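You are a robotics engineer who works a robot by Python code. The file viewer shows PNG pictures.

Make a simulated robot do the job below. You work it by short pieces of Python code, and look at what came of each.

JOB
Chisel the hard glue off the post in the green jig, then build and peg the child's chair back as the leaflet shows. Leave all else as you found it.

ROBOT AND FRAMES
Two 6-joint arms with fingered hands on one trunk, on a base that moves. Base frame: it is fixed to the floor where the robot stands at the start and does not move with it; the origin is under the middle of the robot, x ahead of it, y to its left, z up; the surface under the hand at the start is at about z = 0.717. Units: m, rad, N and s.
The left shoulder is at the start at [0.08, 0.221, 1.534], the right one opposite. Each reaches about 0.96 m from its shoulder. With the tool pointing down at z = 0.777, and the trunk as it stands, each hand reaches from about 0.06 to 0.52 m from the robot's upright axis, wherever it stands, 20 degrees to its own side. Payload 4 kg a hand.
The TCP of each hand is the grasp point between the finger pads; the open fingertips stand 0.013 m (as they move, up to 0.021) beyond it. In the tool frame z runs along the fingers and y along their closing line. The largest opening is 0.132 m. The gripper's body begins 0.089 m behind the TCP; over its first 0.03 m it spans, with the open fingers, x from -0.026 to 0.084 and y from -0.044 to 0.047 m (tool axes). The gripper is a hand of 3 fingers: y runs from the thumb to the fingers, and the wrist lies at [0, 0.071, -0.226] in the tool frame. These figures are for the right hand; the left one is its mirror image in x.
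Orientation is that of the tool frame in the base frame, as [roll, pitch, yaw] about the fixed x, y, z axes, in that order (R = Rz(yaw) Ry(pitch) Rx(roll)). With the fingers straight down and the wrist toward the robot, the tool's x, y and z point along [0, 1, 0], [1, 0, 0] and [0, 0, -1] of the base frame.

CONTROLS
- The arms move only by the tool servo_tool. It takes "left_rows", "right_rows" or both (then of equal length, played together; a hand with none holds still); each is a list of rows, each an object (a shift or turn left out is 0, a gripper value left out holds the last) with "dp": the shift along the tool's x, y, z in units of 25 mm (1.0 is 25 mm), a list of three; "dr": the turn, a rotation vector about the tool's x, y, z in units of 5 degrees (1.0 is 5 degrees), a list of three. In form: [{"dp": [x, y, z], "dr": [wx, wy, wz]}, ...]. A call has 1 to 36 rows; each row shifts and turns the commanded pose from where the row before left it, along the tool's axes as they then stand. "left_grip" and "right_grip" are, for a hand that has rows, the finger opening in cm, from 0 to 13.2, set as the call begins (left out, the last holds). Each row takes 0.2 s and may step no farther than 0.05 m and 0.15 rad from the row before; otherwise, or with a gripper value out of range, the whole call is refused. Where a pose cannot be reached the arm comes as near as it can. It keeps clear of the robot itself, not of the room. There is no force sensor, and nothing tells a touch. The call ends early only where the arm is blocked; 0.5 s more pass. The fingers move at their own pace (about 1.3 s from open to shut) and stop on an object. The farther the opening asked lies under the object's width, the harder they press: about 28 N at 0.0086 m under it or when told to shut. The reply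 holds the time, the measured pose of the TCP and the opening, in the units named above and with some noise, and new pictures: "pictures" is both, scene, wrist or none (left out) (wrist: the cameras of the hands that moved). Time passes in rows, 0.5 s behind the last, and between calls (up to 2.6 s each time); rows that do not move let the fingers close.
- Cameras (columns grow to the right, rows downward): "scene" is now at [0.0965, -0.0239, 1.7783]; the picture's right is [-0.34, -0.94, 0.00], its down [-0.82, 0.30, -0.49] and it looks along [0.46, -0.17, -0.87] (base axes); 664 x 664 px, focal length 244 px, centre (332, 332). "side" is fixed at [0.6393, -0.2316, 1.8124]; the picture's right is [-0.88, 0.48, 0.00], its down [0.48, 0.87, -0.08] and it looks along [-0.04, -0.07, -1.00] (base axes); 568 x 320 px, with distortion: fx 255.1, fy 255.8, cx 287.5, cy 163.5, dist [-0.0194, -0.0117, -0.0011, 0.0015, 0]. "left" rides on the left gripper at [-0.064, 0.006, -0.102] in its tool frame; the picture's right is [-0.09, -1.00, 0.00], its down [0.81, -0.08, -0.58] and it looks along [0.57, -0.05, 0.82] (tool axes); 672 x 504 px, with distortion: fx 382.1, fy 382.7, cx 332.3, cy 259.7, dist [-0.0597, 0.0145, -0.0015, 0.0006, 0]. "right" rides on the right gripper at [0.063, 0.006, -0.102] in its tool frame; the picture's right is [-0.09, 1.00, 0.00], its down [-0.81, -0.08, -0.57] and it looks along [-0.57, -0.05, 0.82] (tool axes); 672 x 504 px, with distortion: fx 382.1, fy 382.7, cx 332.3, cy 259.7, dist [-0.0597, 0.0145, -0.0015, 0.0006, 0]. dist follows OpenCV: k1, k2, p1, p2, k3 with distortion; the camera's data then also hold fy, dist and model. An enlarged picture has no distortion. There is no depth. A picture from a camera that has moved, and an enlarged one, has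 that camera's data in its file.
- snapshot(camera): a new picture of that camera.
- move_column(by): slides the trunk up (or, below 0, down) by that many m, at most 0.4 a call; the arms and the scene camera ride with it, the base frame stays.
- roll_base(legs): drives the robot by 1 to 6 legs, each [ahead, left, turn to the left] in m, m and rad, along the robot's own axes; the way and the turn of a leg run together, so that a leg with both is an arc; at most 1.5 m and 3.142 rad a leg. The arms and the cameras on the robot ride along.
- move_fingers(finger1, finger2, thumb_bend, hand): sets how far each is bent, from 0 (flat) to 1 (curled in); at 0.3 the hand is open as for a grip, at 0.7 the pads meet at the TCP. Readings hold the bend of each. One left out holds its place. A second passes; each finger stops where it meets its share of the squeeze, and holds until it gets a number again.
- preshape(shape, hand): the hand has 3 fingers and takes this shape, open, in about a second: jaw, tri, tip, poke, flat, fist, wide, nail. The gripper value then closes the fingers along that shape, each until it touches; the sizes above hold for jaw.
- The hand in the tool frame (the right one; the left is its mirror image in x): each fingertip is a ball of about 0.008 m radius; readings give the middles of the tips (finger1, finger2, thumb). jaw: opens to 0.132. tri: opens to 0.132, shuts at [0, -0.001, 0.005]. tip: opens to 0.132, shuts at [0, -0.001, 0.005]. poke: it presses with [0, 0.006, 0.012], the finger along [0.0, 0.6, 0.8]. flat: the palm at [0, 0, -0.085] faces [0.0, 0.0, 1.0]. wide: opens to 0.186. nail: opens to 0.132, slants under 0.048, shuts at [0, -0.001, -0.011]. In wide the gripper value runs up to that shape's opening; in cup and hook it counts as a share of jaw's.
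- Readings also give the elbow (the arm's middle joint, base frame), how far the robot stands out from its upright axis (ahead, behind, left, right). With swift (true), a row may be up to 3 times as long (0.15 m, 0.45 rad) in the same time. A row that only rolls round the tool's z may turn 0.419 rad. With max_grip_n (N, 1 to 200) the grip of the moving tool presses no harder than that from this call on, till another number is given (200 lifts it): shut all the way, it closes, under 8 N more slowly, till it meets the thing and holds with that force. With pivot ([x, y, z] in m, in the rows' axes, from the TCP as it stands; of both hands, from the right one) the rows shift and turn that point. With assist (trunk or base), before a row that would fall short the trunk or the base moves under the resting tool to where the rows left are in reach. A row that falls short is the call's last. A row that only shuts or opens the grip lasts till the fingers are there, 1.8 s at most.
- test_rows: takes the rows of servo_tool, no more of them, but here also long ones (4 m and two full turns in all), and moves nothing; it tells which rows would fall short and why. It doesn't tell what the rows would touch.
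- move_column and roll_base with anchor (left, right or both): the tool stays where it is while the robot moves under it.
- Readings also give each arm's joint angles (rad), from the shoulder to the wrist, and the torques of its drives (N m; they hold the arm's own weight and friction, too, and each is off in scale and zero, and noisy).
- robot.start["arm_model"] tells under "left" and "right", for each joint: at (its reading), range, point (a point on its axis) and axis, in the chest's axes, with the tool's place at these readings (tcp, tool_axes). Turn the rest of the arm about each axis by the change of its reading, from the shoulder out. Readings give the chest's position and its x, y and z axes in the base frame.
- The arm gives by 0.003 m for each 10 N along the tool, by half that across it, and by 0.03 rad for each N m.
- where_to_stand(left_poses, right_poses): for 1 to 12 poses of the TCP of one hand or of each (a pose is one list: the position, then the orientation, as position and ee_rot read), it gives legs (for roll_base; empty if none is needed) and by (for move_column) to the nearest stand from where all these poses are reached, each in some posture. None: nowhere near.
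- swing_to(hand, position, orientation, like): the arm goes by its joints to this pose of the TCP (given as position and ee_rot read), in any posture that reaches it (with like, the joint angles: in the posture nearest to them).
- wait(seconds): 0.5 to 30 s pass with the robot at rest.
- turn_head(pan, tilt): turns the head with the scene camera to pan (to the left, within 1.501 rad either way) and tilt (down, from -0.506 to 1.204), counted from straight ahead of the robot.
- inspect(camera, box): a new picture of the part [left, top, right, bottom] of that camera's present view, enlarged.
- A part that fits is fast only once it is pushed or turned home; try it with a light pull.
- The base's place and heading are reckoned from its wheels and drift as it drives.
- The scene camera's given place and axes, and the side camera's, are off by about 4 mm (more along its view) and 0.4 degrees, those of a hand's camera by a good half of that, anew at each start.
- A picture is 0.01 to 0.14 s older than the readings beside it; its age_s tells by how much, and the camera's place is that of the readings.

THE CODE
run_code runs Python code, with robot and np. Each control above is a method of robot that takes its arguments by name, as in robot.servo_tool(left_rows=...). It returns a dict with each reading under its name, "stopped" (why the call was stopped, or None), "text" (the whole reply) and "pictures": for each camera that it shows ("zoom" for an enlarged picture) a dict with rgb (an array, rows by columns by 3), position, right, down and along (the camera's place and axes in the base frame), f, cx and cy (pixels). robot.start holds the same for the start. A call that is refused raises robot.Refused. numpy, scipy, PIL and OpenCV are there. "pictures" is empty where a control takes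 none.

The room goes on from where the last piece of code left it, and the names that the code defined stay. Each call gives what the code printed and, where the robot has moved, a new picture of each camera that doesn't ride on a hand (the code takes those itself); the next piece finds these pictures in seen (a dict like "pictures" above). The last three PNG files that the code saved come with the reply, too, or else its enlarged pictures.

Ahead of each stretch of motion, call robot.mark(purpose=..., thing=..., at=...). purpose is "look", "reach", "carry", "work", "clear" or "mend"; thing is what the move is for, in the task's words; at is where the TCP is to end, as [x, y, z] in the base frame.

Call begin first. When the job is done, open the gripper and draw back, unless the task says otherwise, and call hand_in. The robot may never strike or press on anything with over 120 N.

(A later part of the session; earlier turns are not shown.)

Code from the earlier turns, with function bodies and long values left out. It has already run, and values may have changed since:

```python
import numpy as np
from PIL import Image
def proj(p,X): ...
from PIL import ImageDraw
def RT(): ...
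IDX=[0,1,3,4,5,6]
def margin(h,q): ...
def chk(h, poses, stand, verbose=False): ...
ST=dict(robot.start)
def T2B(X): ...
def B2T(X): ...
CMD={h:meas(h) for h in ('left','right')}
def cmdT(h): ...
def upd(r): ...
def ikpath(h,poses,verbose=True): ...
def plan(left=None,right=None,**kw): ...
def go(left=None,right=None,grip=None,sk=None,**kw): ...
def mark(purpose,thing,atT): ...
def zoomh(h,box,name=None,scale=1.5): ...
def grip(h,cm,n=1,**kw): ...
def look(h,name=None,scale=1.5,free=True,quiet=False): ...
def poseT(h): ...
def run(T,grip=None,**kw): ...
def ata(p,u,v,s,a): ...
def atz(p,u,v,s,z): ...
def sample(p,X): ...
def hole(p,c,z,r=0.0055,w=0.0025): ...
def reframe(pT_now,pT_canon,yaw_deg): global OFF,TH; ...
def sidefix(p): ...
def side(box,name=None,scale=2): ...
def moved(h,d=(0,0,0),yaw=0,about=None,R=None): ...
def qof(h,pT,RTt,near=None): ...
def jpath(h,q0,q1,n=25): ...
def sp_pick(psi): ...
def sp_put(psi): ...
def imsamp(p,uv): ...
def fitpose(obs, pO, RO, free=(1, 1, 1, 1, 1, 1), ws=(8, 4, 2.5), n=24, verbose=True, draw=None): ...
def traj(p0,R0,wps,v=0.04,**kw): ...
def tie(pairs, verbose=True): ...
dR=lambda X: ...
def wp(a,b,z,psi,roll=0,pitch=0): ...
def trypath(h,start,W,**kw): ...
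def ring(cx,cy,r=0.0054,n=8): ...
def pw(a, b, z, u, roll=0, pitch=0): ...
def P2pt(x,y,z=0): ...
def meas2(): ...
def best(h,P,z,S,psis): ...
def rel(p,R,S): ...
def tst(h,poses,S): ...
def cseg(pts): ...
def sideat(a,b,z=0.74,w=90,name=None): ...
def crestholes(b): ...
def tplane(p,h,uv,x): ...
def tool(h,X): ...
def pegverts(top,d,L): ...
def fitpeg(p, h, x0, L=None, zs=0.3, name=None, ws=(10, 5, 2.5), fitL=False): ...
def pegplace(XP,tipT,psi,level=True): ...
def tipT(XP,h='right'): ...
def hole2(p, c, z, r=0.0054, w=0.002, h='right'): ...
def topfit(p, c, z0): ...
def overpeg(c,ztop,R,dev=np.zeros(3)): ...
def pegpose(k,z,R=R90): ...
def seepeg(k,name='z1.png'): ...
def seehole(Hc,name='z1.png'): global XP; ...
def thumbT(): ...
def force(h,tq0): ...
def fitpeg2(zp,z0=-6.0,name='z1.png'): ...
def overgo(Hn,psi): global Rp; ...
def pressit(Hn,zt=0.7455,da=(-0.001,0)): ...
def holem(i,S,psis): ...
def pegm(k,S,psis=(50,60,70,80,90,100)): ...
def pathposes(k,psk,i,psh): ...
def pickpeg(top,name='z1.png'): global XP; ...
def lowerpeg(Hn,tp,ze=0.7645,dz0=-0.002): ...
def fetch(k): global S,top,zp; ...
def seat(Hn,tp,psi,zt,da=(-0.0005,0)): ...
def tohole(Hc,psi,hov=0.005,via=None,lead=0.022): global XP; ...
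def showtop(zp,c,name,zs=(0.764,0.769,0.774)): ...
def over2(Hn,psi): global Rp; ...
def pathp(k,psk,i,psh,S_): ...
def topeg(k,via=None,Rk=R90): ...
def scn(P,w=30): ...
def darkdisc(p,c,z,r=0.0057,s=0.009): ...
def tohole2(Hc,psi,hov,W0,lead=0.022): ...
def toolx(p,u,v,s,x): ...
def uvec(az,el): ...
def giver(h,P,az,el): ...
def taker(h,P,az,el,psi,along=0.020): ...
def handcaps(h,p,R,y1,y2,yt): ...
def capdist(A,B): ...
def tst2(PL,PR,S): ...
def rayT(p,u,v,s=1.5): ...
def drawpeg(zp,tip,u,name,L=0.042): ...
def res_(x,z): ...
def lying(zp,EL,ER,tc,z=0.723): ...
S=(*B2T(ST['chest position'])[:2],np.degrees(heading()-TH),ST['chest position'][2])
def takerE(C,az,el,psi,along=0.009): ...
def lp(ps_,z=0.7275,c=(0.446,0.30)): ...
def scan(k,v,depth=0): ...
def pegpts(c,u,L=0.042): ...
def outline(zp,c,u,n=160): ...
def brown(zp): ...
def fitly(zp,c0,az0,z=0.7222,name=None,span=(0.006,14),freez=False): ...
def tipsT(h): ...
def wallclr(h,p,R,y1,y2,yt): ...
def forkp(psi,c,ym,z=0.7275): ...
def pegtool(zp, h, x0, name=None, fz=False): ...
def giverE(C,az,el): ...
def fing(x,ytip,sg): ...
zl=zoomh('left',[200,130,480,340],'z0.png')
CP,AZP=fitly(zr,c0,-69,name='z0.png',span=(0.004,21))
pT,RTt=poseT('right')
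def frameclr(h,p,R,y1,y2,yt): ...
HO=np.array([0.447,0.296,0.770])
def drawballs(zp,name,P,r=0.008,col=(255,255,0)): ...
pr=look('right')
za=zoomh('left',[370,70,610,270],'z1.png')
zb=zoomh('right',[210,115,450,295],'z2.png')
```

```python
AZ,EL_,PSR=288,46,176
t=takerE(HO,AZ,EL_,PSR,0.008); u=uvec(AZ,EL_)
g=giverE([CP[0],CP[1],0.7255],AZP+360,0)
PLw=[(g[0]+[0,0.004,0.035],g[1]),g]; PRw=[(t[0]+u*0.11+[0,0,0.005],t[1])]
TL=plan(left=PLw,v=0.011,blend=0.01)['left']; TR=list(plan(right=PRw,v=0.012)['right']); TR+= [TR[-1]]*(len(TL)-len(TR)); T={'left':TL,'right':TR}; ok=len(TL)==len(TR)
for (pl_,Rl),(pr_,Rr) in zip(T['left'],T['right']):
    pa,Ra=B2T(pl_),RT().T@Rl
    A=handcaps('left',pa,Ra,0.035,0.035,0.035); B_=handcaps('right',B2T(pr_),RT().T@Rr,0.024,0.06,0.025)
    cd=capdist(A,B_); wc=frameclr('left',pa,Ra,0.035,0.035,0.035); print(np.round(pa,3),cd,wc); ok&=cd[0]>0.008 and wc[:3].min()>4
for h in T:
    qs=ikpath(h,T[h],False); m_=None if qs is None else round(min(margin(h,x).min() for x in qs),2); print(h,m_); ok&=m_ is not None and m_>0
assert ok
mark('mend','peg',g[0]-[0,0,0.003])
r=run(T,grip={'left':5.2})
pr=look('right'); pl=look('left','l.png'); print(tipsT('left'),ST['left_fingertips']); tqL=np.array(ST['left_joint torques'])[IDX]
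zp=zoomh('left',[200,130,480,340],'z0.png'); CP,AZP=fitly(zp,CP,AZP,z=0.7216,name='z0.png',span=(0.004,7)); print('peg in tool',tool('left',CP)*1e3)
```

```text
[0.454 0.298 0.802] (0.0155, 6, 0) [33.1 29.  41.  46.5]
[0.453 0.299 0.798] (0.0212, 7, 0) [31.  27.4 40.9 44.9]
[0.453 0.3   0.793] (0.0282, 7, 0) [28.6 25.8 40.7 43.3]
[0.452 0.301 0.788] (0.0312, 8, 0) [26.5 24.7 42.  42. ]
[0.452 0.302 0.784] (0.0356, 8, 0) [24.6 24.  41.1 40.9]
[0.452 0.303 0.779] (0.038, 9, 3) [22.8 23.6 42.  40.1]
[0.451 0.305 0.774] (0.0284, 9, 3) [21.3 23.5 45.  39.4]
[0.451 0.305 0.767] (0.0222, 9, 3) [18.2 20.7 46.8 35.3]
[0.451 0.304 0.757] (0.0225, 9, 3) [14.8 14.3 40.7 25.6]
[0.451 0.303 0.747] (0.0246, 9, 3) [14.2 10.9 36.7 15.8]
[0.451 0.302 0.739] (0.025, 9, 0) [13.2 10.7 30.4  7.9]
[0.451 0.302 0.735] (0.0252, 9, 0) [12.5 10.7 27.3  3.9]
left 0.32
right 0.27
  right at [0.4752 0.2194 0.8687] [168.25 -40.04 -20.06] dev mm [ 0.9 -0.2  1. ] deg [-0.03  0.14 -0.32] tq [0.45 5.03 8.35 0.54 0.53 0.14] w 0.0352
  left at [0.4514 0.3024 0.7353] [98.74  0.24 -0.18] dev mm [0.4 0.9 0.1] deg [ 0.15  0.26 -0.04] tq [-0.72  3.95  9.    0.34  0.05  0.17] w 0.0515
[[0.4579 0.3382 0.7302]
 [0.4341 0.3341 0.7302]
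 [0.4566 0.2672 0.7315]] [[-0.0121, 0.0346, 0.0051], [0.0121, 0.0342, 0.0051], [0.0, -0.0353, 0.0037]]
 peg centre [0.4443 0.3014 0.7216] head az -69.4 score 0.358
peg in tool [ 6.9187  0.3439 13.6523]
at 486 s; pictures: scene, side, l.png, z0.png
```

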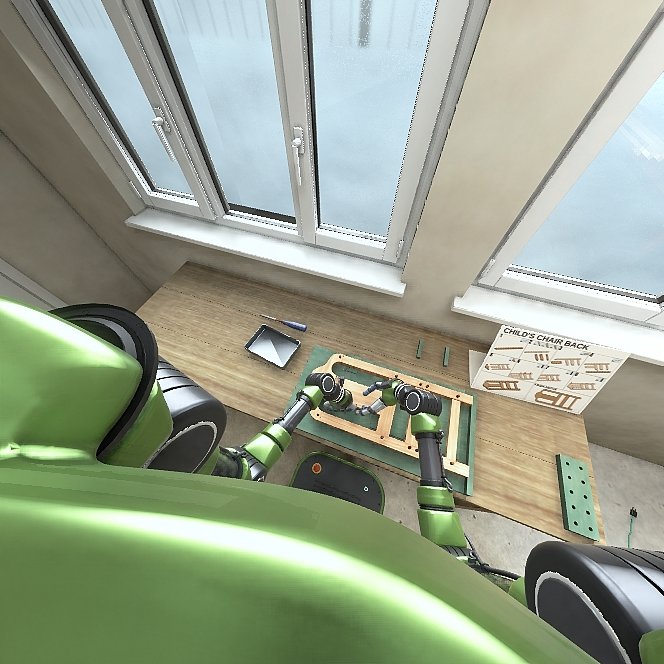

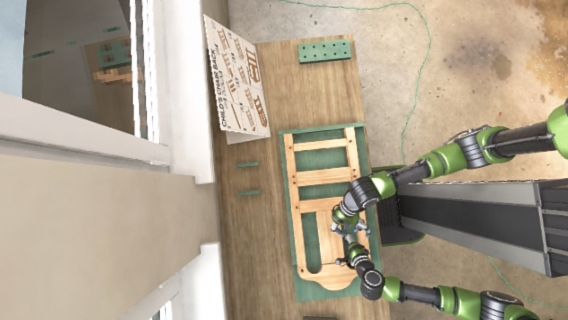

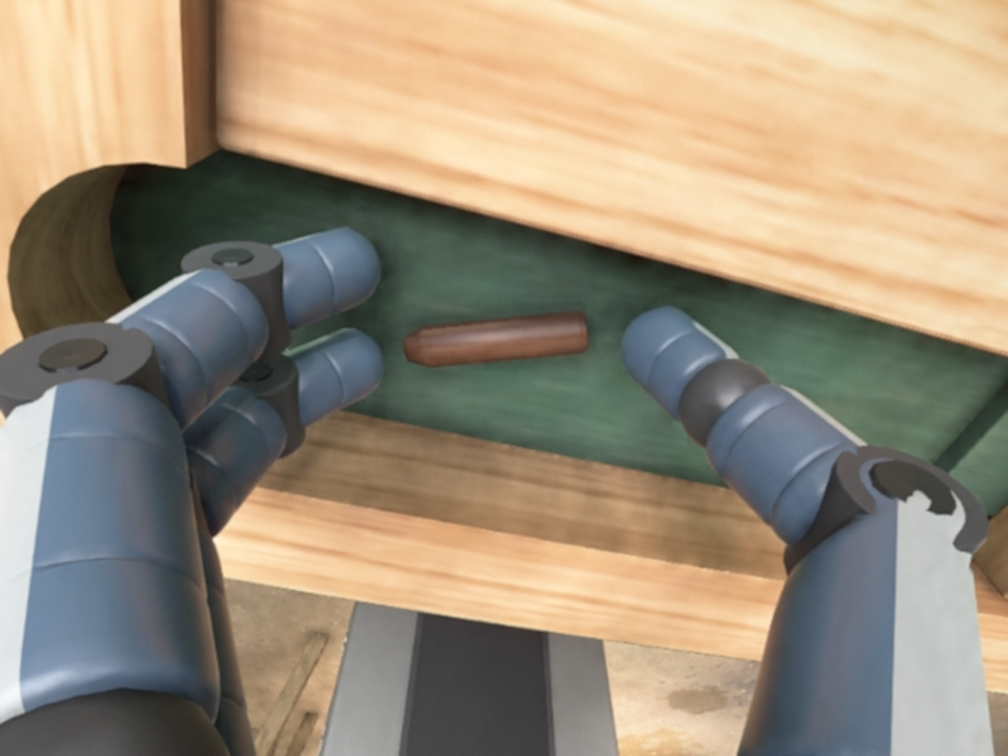

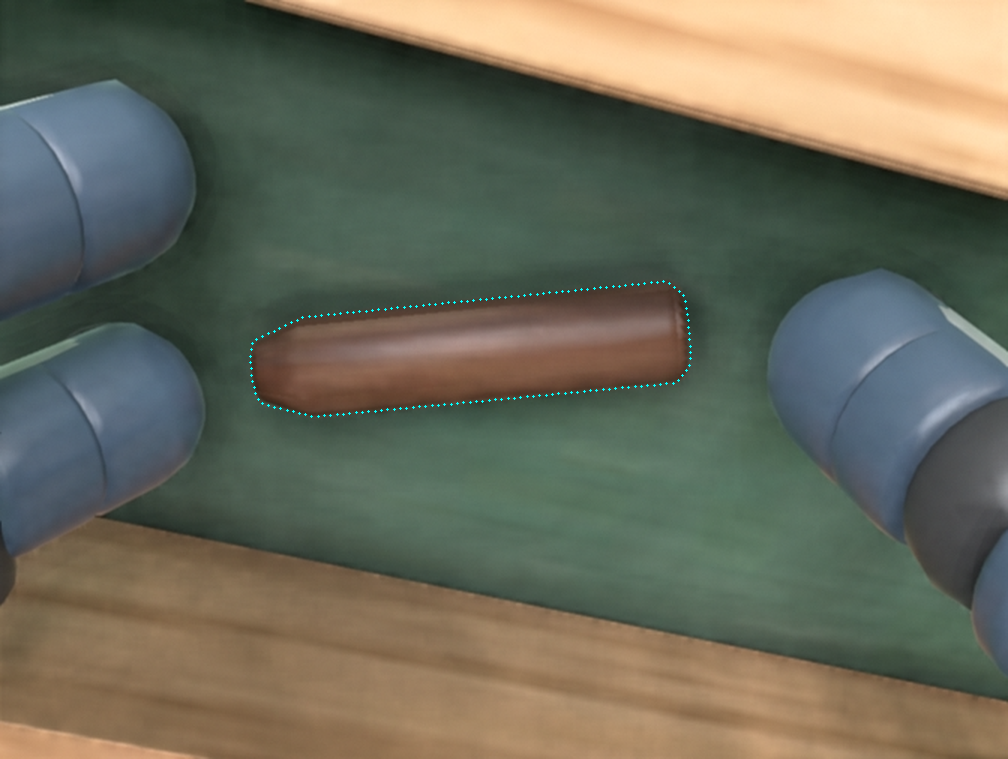

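```python
go(left=[moved('left',(-0.0008,-0.0003,-0.0041))],v=0.002)
pl=look('left',free=False); print(force('left',tqL))
zp=zoomh('left',[200,130,480,340],'z1.png'); XLa=pegtool(zp,'left',[6,0.5,9.6,-102,0],'z1.png'); pegtool(zp,'left',XLa,fz=True)
```

```text
left at [0.4499 0.302  0.7307] [98.68  0.23 -0.19] dev mm [-0.5  0.2 -0.4] deg [ 0.06  0.09 -0.07] tq [-1.07  3.76  8.09  0.34  0.13  0.18] w 0.0516
[-0.35 -0.19 -0.91  0.    0.08  0.01]
 peg in left [   6.13    0.32    9.6  -101.8     0.  ] score 0.353
 peg in left [   6.36    0.29   10.   -102.55   -1.35] score 0.357
at 487 s; pictures: scene, side, z1.png
```

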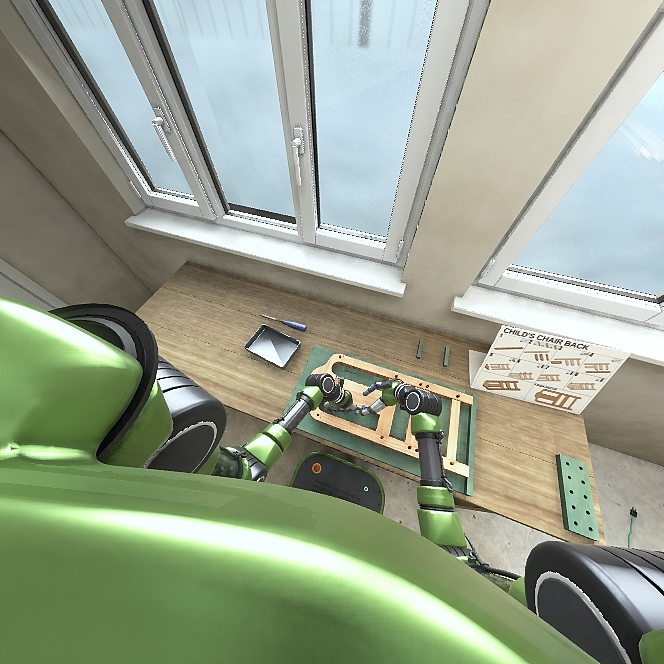

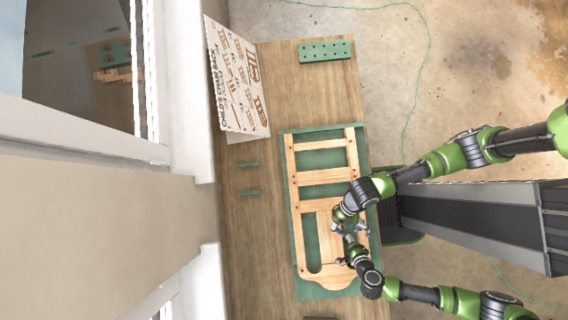

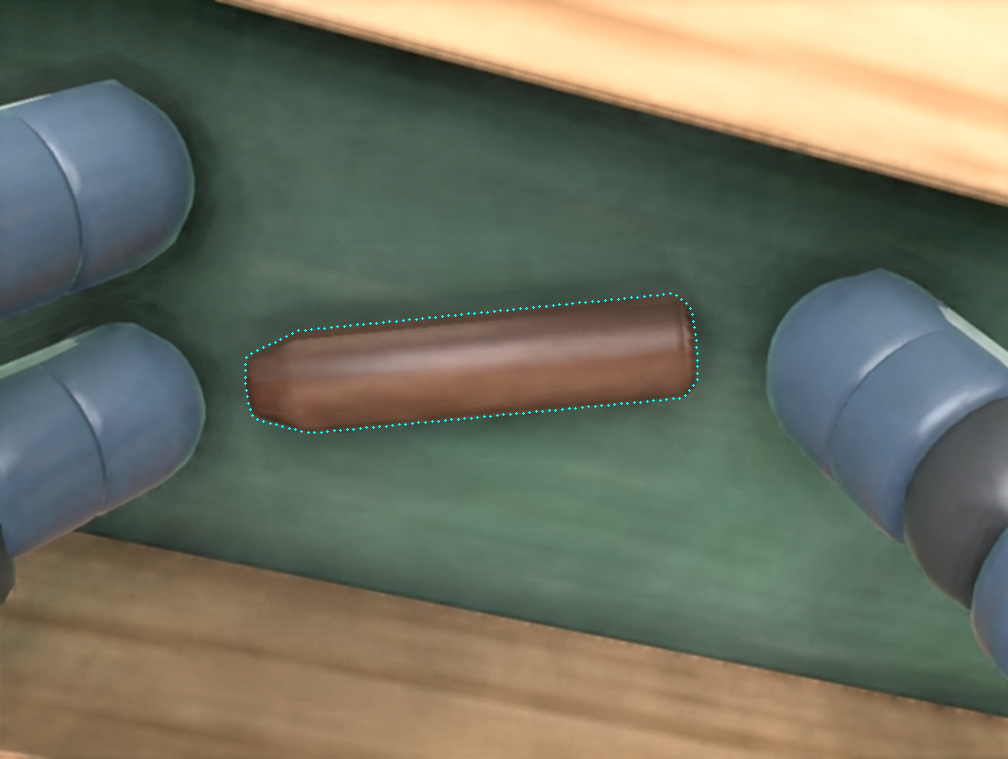

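```python
r=grip('left',3.5,max_grip_n=2); print(r['stopped'],ST['t'],ST['left_width'],ST['left_fingertips'],ST['left_bend'])
pl=look('left',free=False); print(force('left',tqL))
zp=zoomh('left',[200,130,480,340],'z1.png'); XLb=pegtool(zp,'left',XLa,'z1.png')
```

```text
None 488.0 0.0396 [[-0.012, 0.0282, 0.0056], [0.012, 0.0278, 0.0046], [0.0005, -0.0294, 0.0046]] [0.58, 0.58, 0.58]
  left at [0.4502 0.3017 0.7309] [98.69  0.21 -0.09] dev mm [-0.3 -0.1 -0.2] deg [-0.03  0.06 -0.07] tq [ 0.27  2.55  7.71  0.18 -0.01  0.07] w 0.0396
[ 0.99 -1.4  -1.29 -0.16 -0.06 -0.1 ]
 peg in left [   6.23   -0.96    9.6  -102.36    0.  ] score 0.338
at 488 s; pictures: scene, side, z1.png
```

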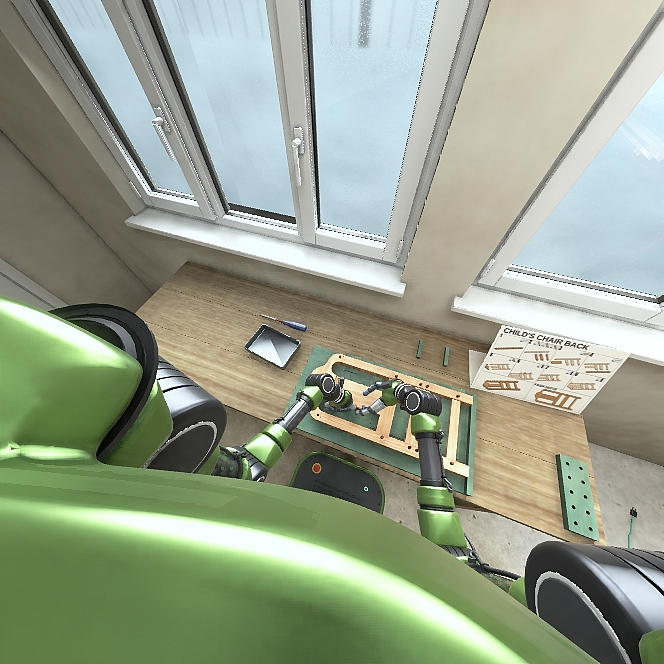

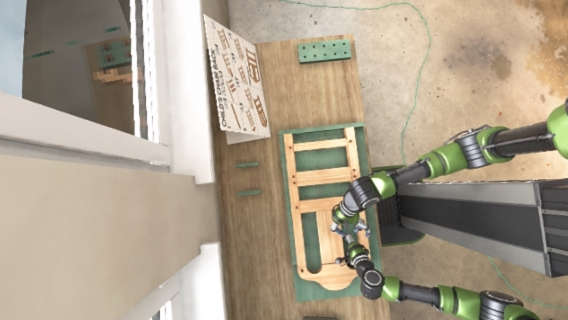

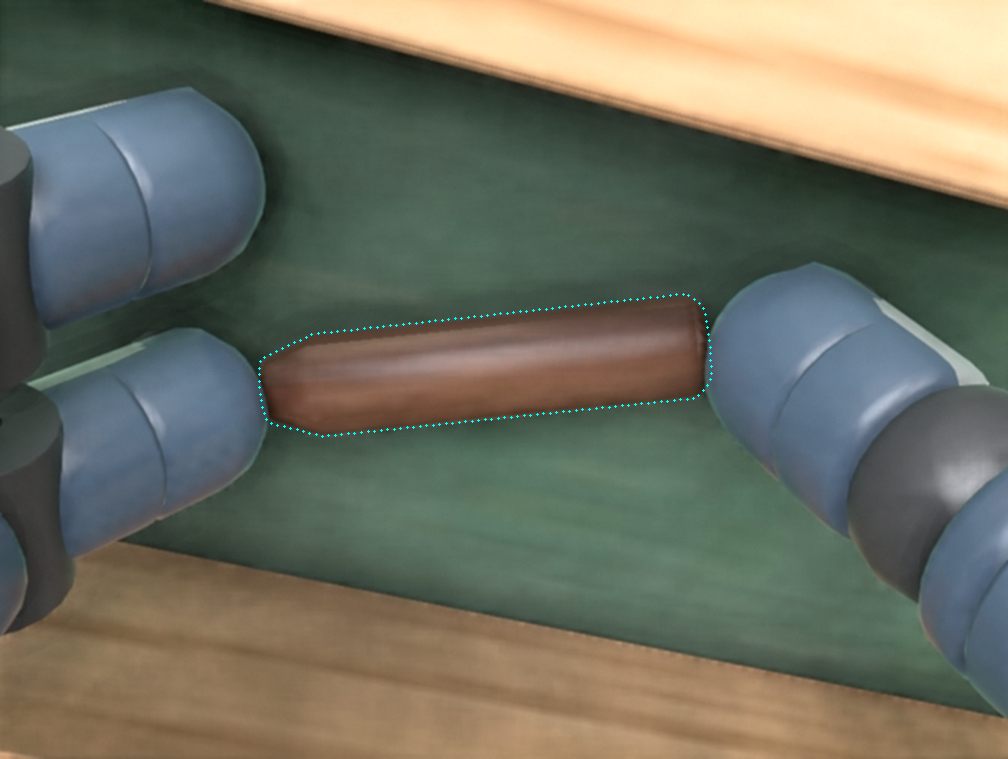

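```python
TL=[CMD['left']]+list(plan(left=[moved('left',(0,0,0.0065))],v=0.004)['left']); run({'left':TL})
pl=look('left'); zpa=zoomh('left',[200,130,480,340],'z0.png'); XLc=pegtool(zpa,'left',XLb,'z0.png'); print(ST['t'],ST['left_width'],ST['left_fingertips'])
upd(robot.wait(seconds=1.0))
pl=look('left'); zpb=zoomh('left',[200,130,480,340],'z1.png'); XLd=pegtool(zpb,'left',XLb,'z1.png'); print(ST['t'],ST['left_width'],ST['left_fingertips'])
```

```text
left at [0.4502 0.301  0.7381] [98.75  0.22 -0.17] dev mm [-0.3 -0.8  0.5] deg [ 0.05  0.08 -0.01] tq [ 0.4   3.59  9.51  0.32 -0.03  0.12] w 0.0371
 peg in left [   6.24   -0.3     9.6  -102.45    0.  ] score 0.313
489.6 0.0371 [[-0.0111, 0.0249, 0.0052], [0.0125, 0.0272, 0.0052], [0.0008, -0.0266, 0.0048]]
  left at [0.4498 0.3011 0.7377] [98.73  0.24 -0.19] dev mm [-0.4 -0.2 -0.2] deg [ 0.04  0.05 -0.02] tq [0.17 3.31 8.82 0.37 0.03 0.09] w 0.0371
 peg in left [   6.24   -0.29    9.6  -102.45    0.  ] score 0.313
490.6 0.0371 [[-0.0111, 0.0249, 0.0052], [0.0125, 0.0272, 0.0052], [0.0008, -0.0266, 0.0048]]
at 491 s; pictures: scene, side, z0.png, z1.png
```

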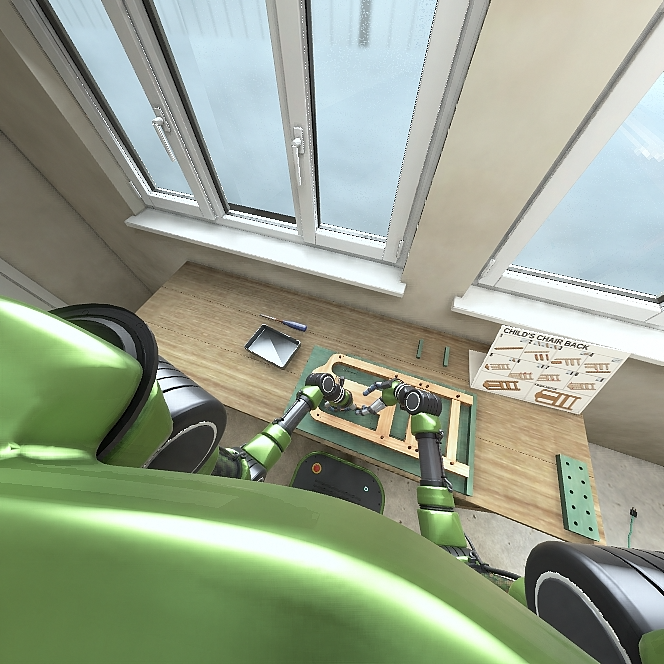

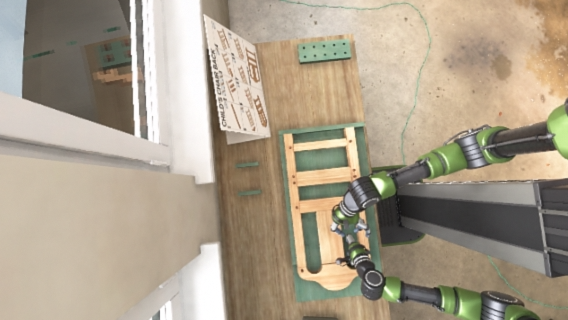

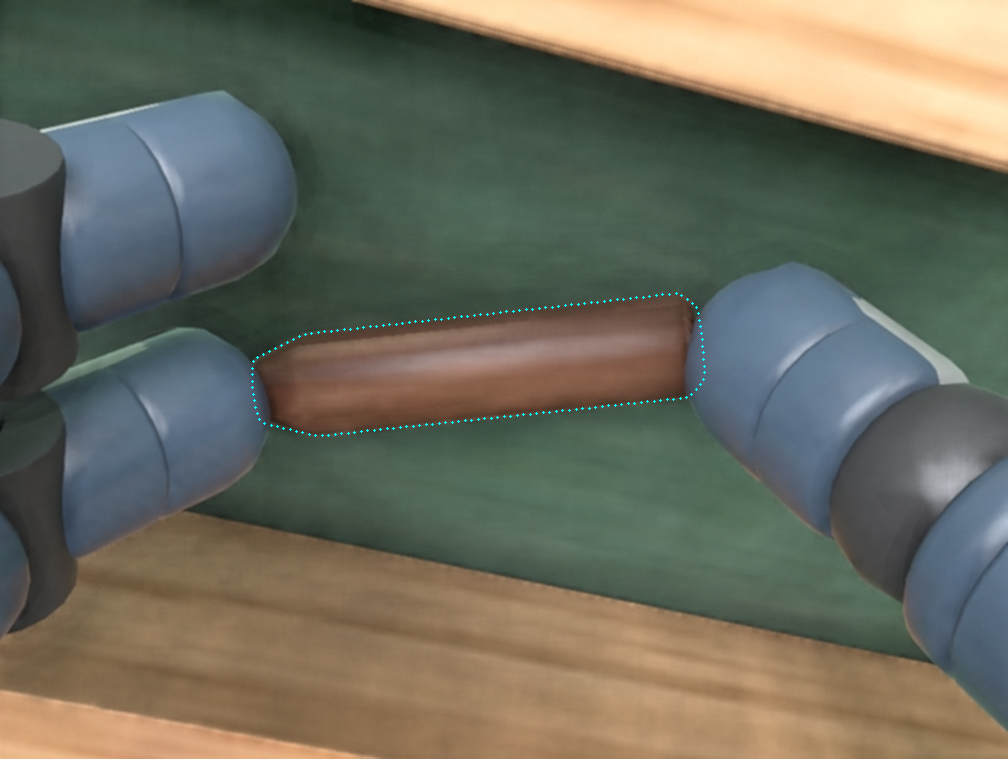

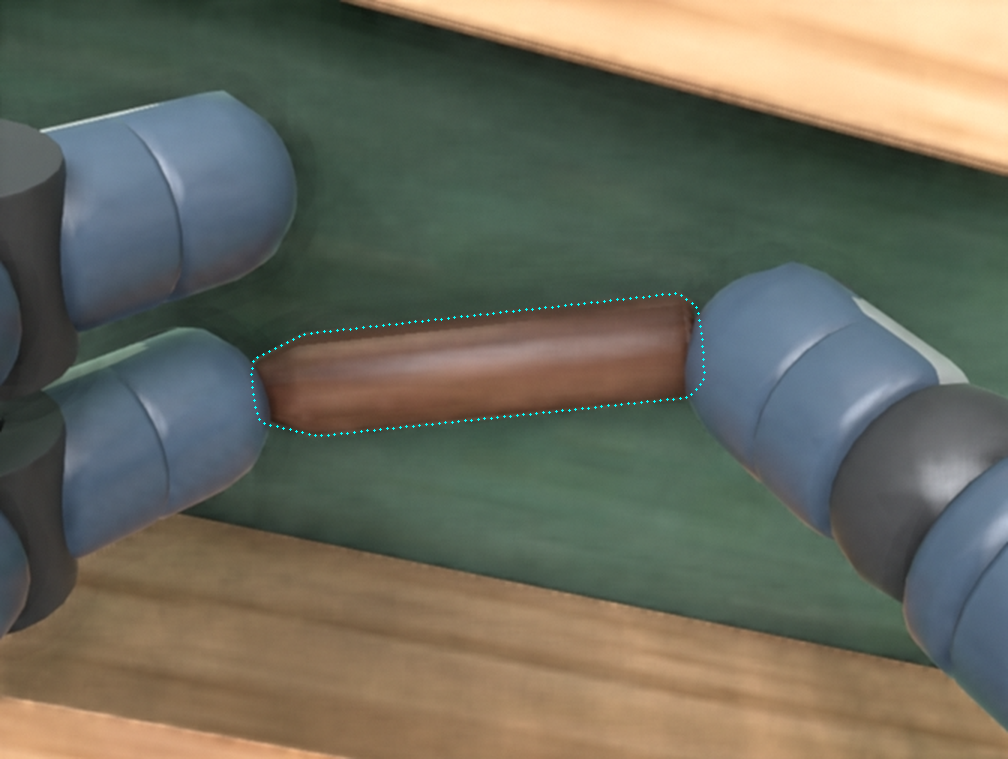

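```python
PE=XLd[:3]*1e-3; HEAD_E=uvec(XLd[3],0)
g=giverE(HO,AZ,EL_); t=takerE(HO,AZ,EL_,PSR,0.008); u=uvec(AZ,EL_)
pa,Ra=cmdT('left'); c0=pa+Ra@PE; gm=giverE(c0+(HO-c0)*[0.5,0.5,0.65],289,22)
def both(PLw,PRw,v=0.008,blend=0.005,n=None,ys=(0.025,0.0272,0.0266),yr=(0.024,0.06,0.025),mind=0.005):
    T=plan(PLw,PRw,v=v,blend=blend,n=n); ok=True; out=[]
    N=len(next(iter(T.values())))
    for i in range(N):
        pl_,Rl=T['left'][i] if 'left' in T else CMD['left']; pr_,Rr=T['right'][i] if 'right' in T else CMD['right']
        pa,Ra=B2T(pl_),RT().T@Rl; pb,Rb=B2T(pr_),RT().T@Rr
        cd=capdist(handcaps('left',pa,Ra,*ys),handcaps('right',pb,Rb,*yr)); wc=min(frameclr('left',pa,Ra,*ys).min(),frameclr('right',pb,Rb,*yr).min()); out.append((round(cd[0]*1e3,1),wc)); ok&=cd[0]>mind and wc>3
    print(N,out)
    for h in T:
        qs=ikpath(h,T[h],False); m_=None if qs is None else round(min(margin(h,x).min() for x in qs),2); ok&=m_ is not None and m_>0
    assert ok; return T
mark('mend','peg',g[0])
T=both([moved('left',(0,0,0.008)),gm],[(t[0]+u*0.085,t[1])],v=0.007,n=6); run(T)
pl=look('left'); zpb=zoomh('left',[200,130,480,340],'z1.png'); XLe=pegtool(zpb,'left',XLd,'z1.png'); print(ST['t'],ST['left_width'],ST['left_fingertips'])
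pr=look('right','r.png')
```

```text
6 [(22.1, np.float64(9.0)), (18.7, np.float64(10.2)), (21.3, np.float64(10.0)), (28.0, np.float64(10.4)), (30.1, np.float64(11.2)), (28.7, np.float64(11.8))]
  left at [0.4526 0.303  0.7642] [97.36 -4.73 21.28] dev mm [ 2.2  0.6 -0.5] deg [ 0.26 -0.07 -0.05] tq [ 0.11  2.72  8.14  0.6  -0.19  0.02] w 0.0371
 peg in left [   6.21   -0.3     9.6  -102.5     0.  ] score 0.317
492.2 0.0371 [[-0.0111, 0.0249, 0.0052], [0.0125, 0.0272, 0.0052], [0.0008, -0.0266, 0.0048]]
  right at [0.4689 0.2368 0.8465] [168.67 -40.1  -20.2 ] dev mm [-0.1  0.6  1.8] deg [0.05 0.24 0.19] tq [0.22 5.53 8.17 0.43 0.6  0.2 ] w 0.0352
at 492 s; pictures: scene, side, z1.png, r.png
```

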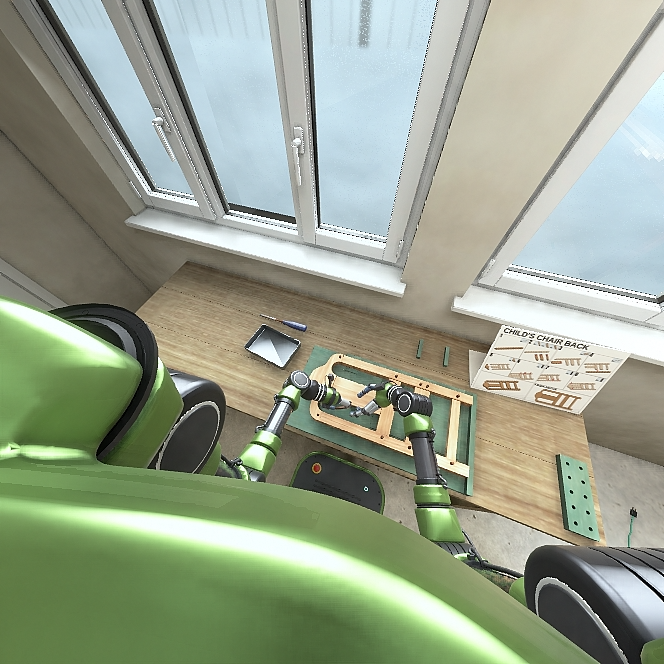

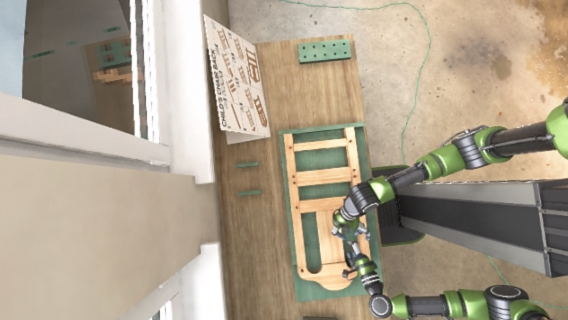

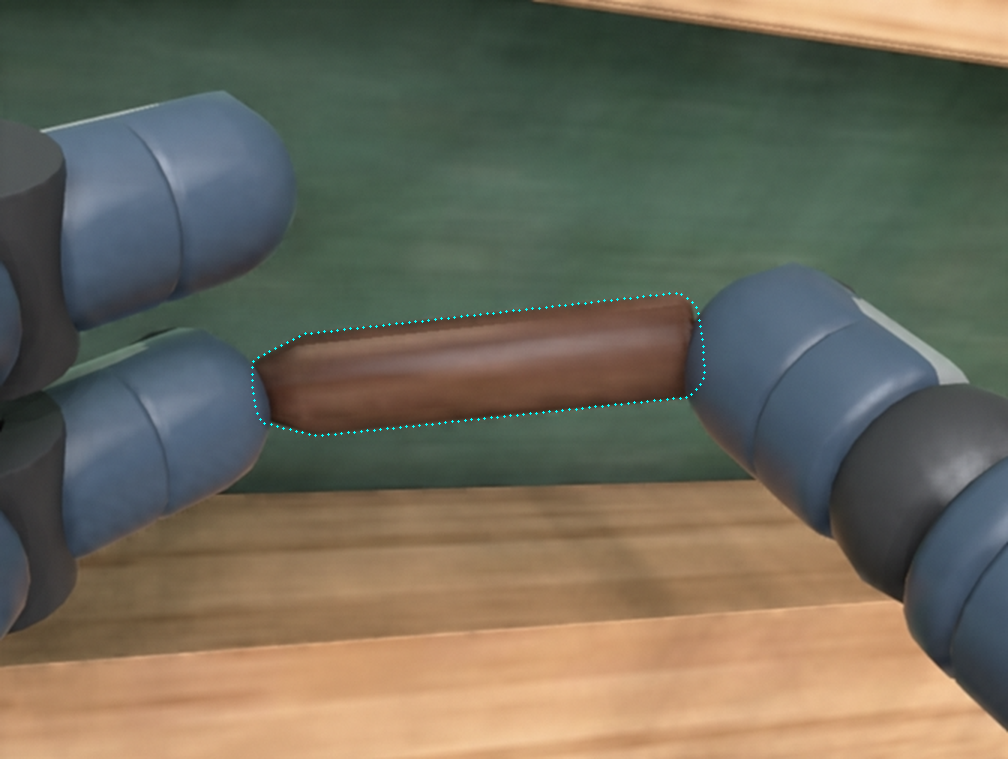

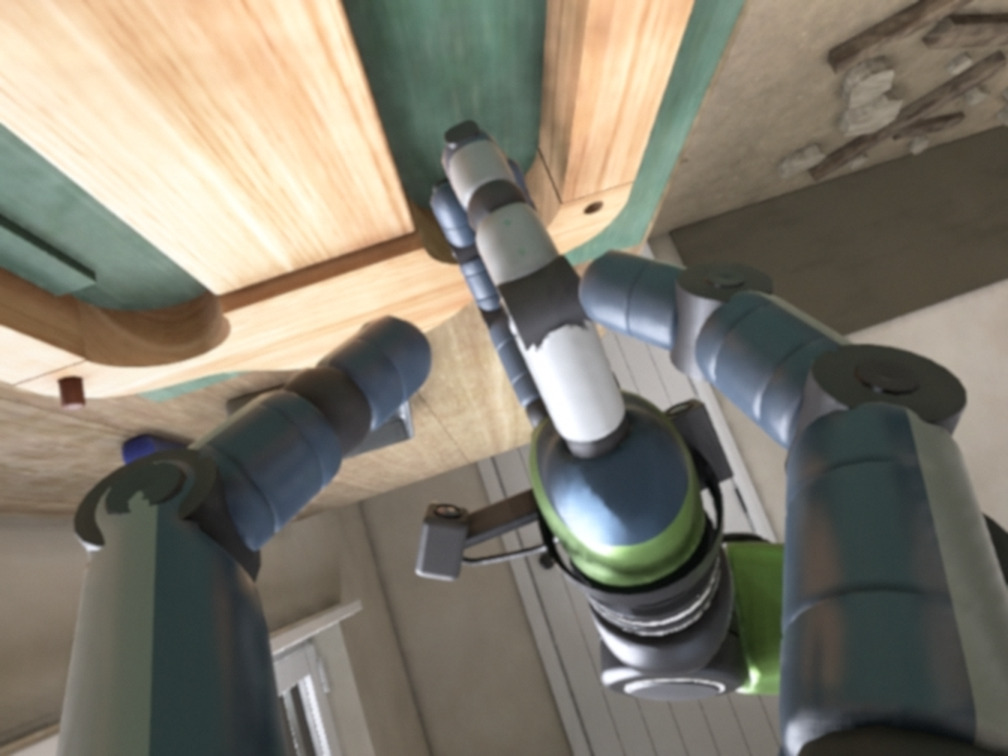

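```python
T=both([g],[(t[0]+u*0.03,t[1])],v=0.011,n=6); run(T)
pl=look('left','l.png'); zl=zoomh('left',[240,100,520,310],'z1.png'); XLe=pegtool(zl,'left',XLd,'z1.png'); print(ST['t'],ST['left_width'],ST['left_fingertips'])
pr=look('right'); zr=zoomh('right',[240,130,440,280],'z2.png')
def pegL():
    pa,Ra=poseT('left'); return pa+Ra@PE,Ra@HEAD_E
def drawo(zp,name,c,u_):
    im=Image.open(name); dr=ImageDraw.Draw(im)
    for a,b in (outline(zp,c,u_)[0]+.5)*1.5: dr.ellipse([a-1,b-1,a+1,b+1],fill=(255,0,255))
    im.save(name)
c_,u_=pegL(); drawo(zr,'z2.png',c_,u_)
for z__,n_ in ((zl,'z1.png'),(zr,'z2.png')): drawballs(z__,n_,tipsT('right')[[0]],col=(0,255,255)); drawballs(z__,n_,tipsT('right')[[2]],r=0.009,col=(0,255,255))
print('peg in right tool',tool('right',c_)*1e3,poseT('right')[1].T@u_)
```

```text
7 [(27.0, np.float64(10.3)), (23.2, np.float64(10.8)), (21.2, np.float64(11.4)), (17.6, np.float64(12.2)), (12.9, np.float64(13.0)), (10.4, np.float64(13.8)), (8.9, np.float64(14.2))]
  left at [0.4499 0.3035 0.7778] [99.44 -8.91 45.33] dev mm [-1.  -0.3  0.4] deg [-0.01  0.01  0.16] tq [-0.73  2.    7.43  0.71 -0.31  0.12] w 0.0371
 peg in left [   6.15   -0.23    9.6  -102.62    0.  ] score 0.252
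494.2 0.0371 [[-0.0111, 0.0249, 0.0052], [0.0125, 0.0272, 0.0052], [0.0008, -0.0266, 0.0048]]
  right at [0.4561 0.2713 0.8042] [169.01 -40.32 -19.73] dev mm [-1.1 -1.2 -0.9] deg [ 0.19 -0.16  0.23] tq [0.97 5.49 7.68 0.51 0.68 0.14] w 0.0352
peg in right tool [ 5.3021 -0.0775 42.7471] [-0.0024 -0.0004 -1.    ]
at 494 s; pictures: scene, side, l.png, z1.png, z2.png
```

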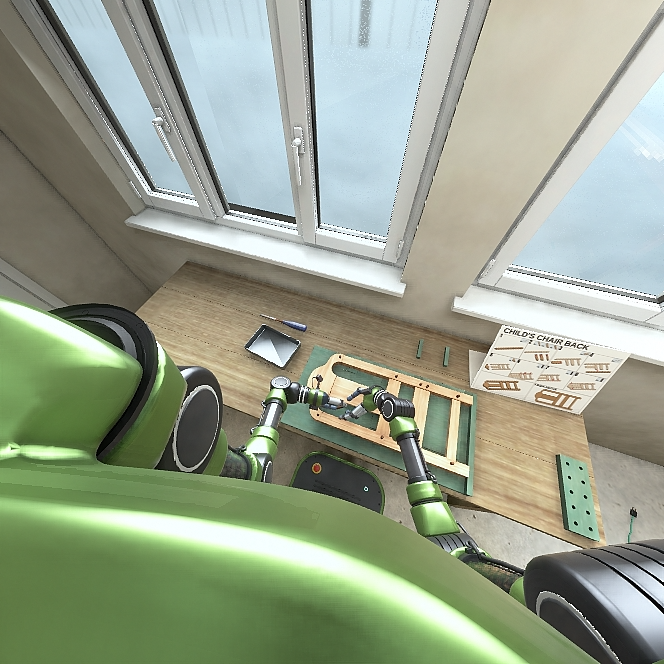

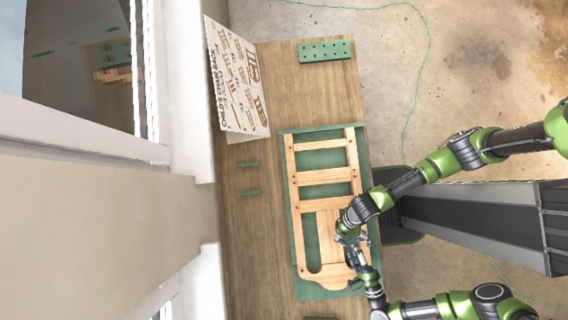

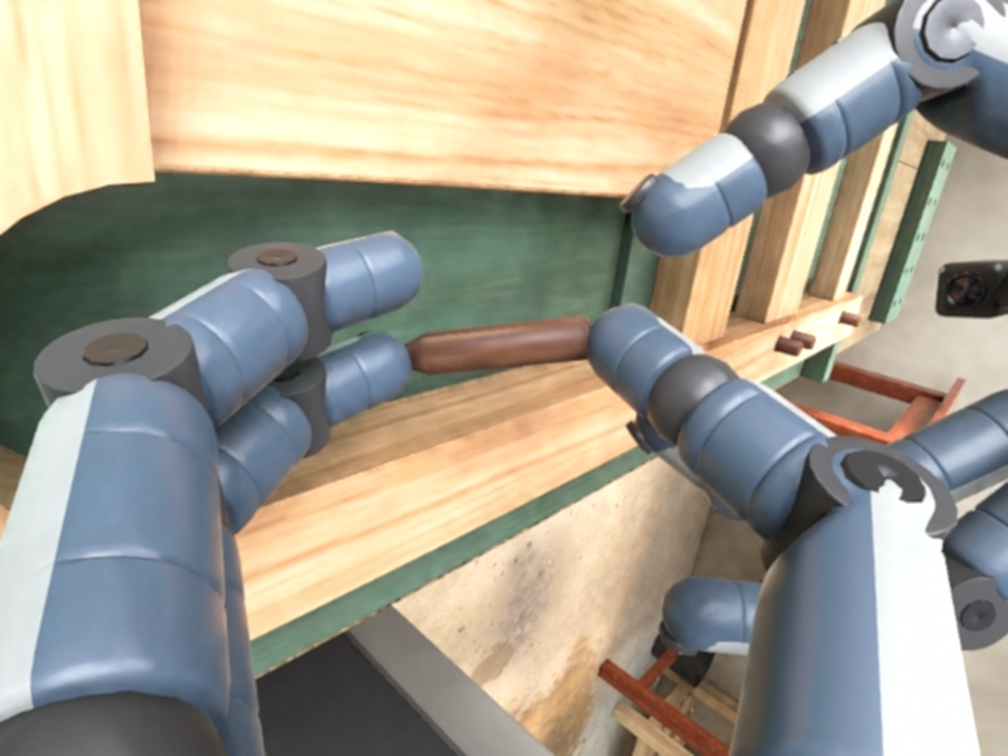

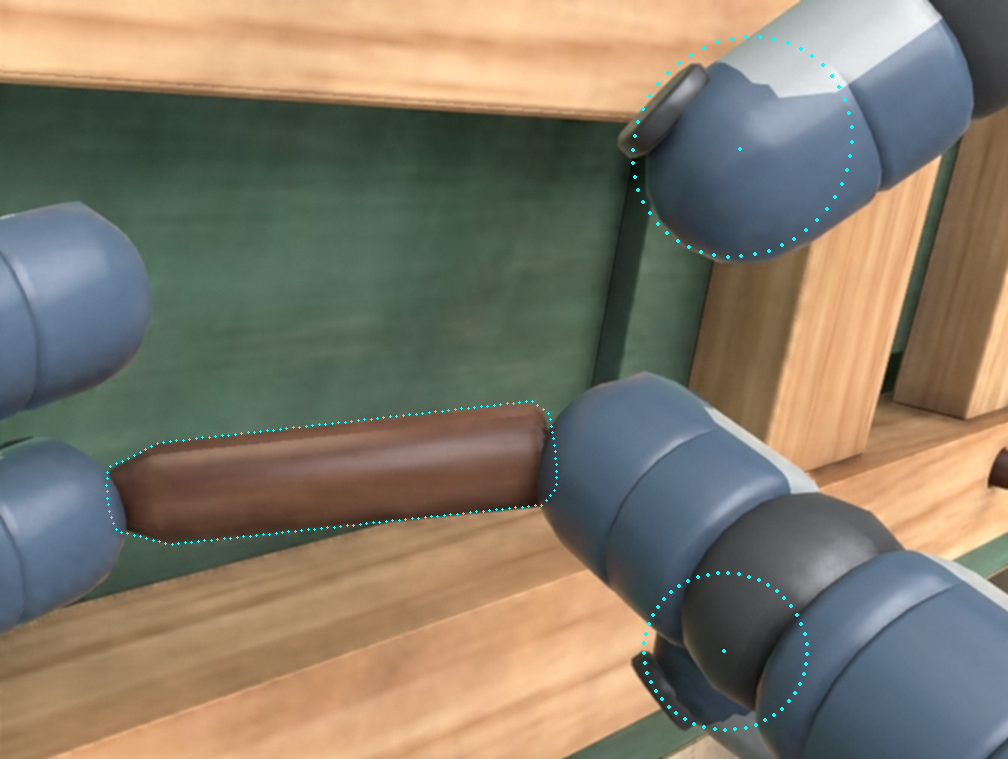

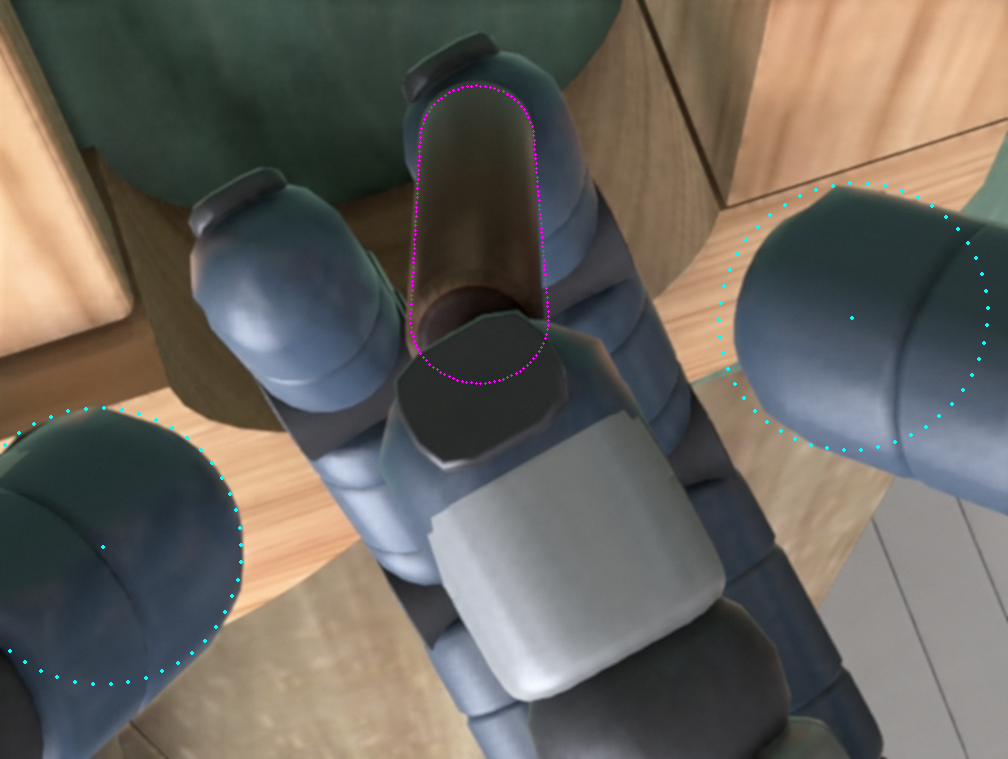

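```python
pb,Rb=cmdT('right'); tg=(c_-Rb@np.array([0.0063,0,0.013]),Rb); mark('mend','peg',tg[0])
T=both(None,[tg],v=0.007,mind=0.004); run(T)
pl=look('left','l.png'); zl=zoomh('left',[240,100,520,310],'z1.png'); XLe=pegtool(zl,'left',XLd,'z1.png'); print(ST['t'],ST['left_width'],ST['left_fingertips'],ST['right_fingertips'])
pr=look('right'); zr=zoomh('right',[240,150,440,300],'z2.png')
c_,u_=pegL(); drawo(zr,'z2.png',c_,u_)
print('peg in right tool',tool('right',c_)*1e3,poseT('right')[1].T@u_)
```

```text
6 [(8.8, np.float64(14.8)), (7.7, np.float64(14.8)), (7.9, np.float64(14.8)), (9.7, np.float64(14.8)), (11.7, np.float64(14.8)), (12.4, np.float64(14.8))]
  left at [0.4497 0.3034 0.7776] [99.34 -8.86 45.24] dev mm [-0.6 -0.2 -0. ] deg [ 0.08  0.07 -0.03] tq [-0.32  2.97  7.34  0.74 -0.4   0.06] w 0.0371
 peg in left [   6.08   -0.68    9.6  -102.42    0.  ] score 0.247
495.7 0.0371 [[-0.0111, 0.0249, 0.0052], [0.0125, 0.0272, 0.0052], [0.0008, -0.0266, 0.0048]] [[0.0117, 0.0231, 0.0052], [-0.012, 0.0606, 0.0053], [0.0005, -0.0253, 0.0043]]
  right at [0.4514 0.2925 0.7833] [169.01 -40.27 -19.68] dev mm [ 1.3  0.6 -0.4] deg [-0.02 -0.05  0.01] tq [0.14 5.72 7.8  0.27 0.7  0.2 ] w 0.0352
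peg in right tool [ 6.6866  1.262  12.8053] [-0.0012 -0.0013 -1.    ]
at 496 s; pictures: scene, side, l.png, z1.png, z2.png
```

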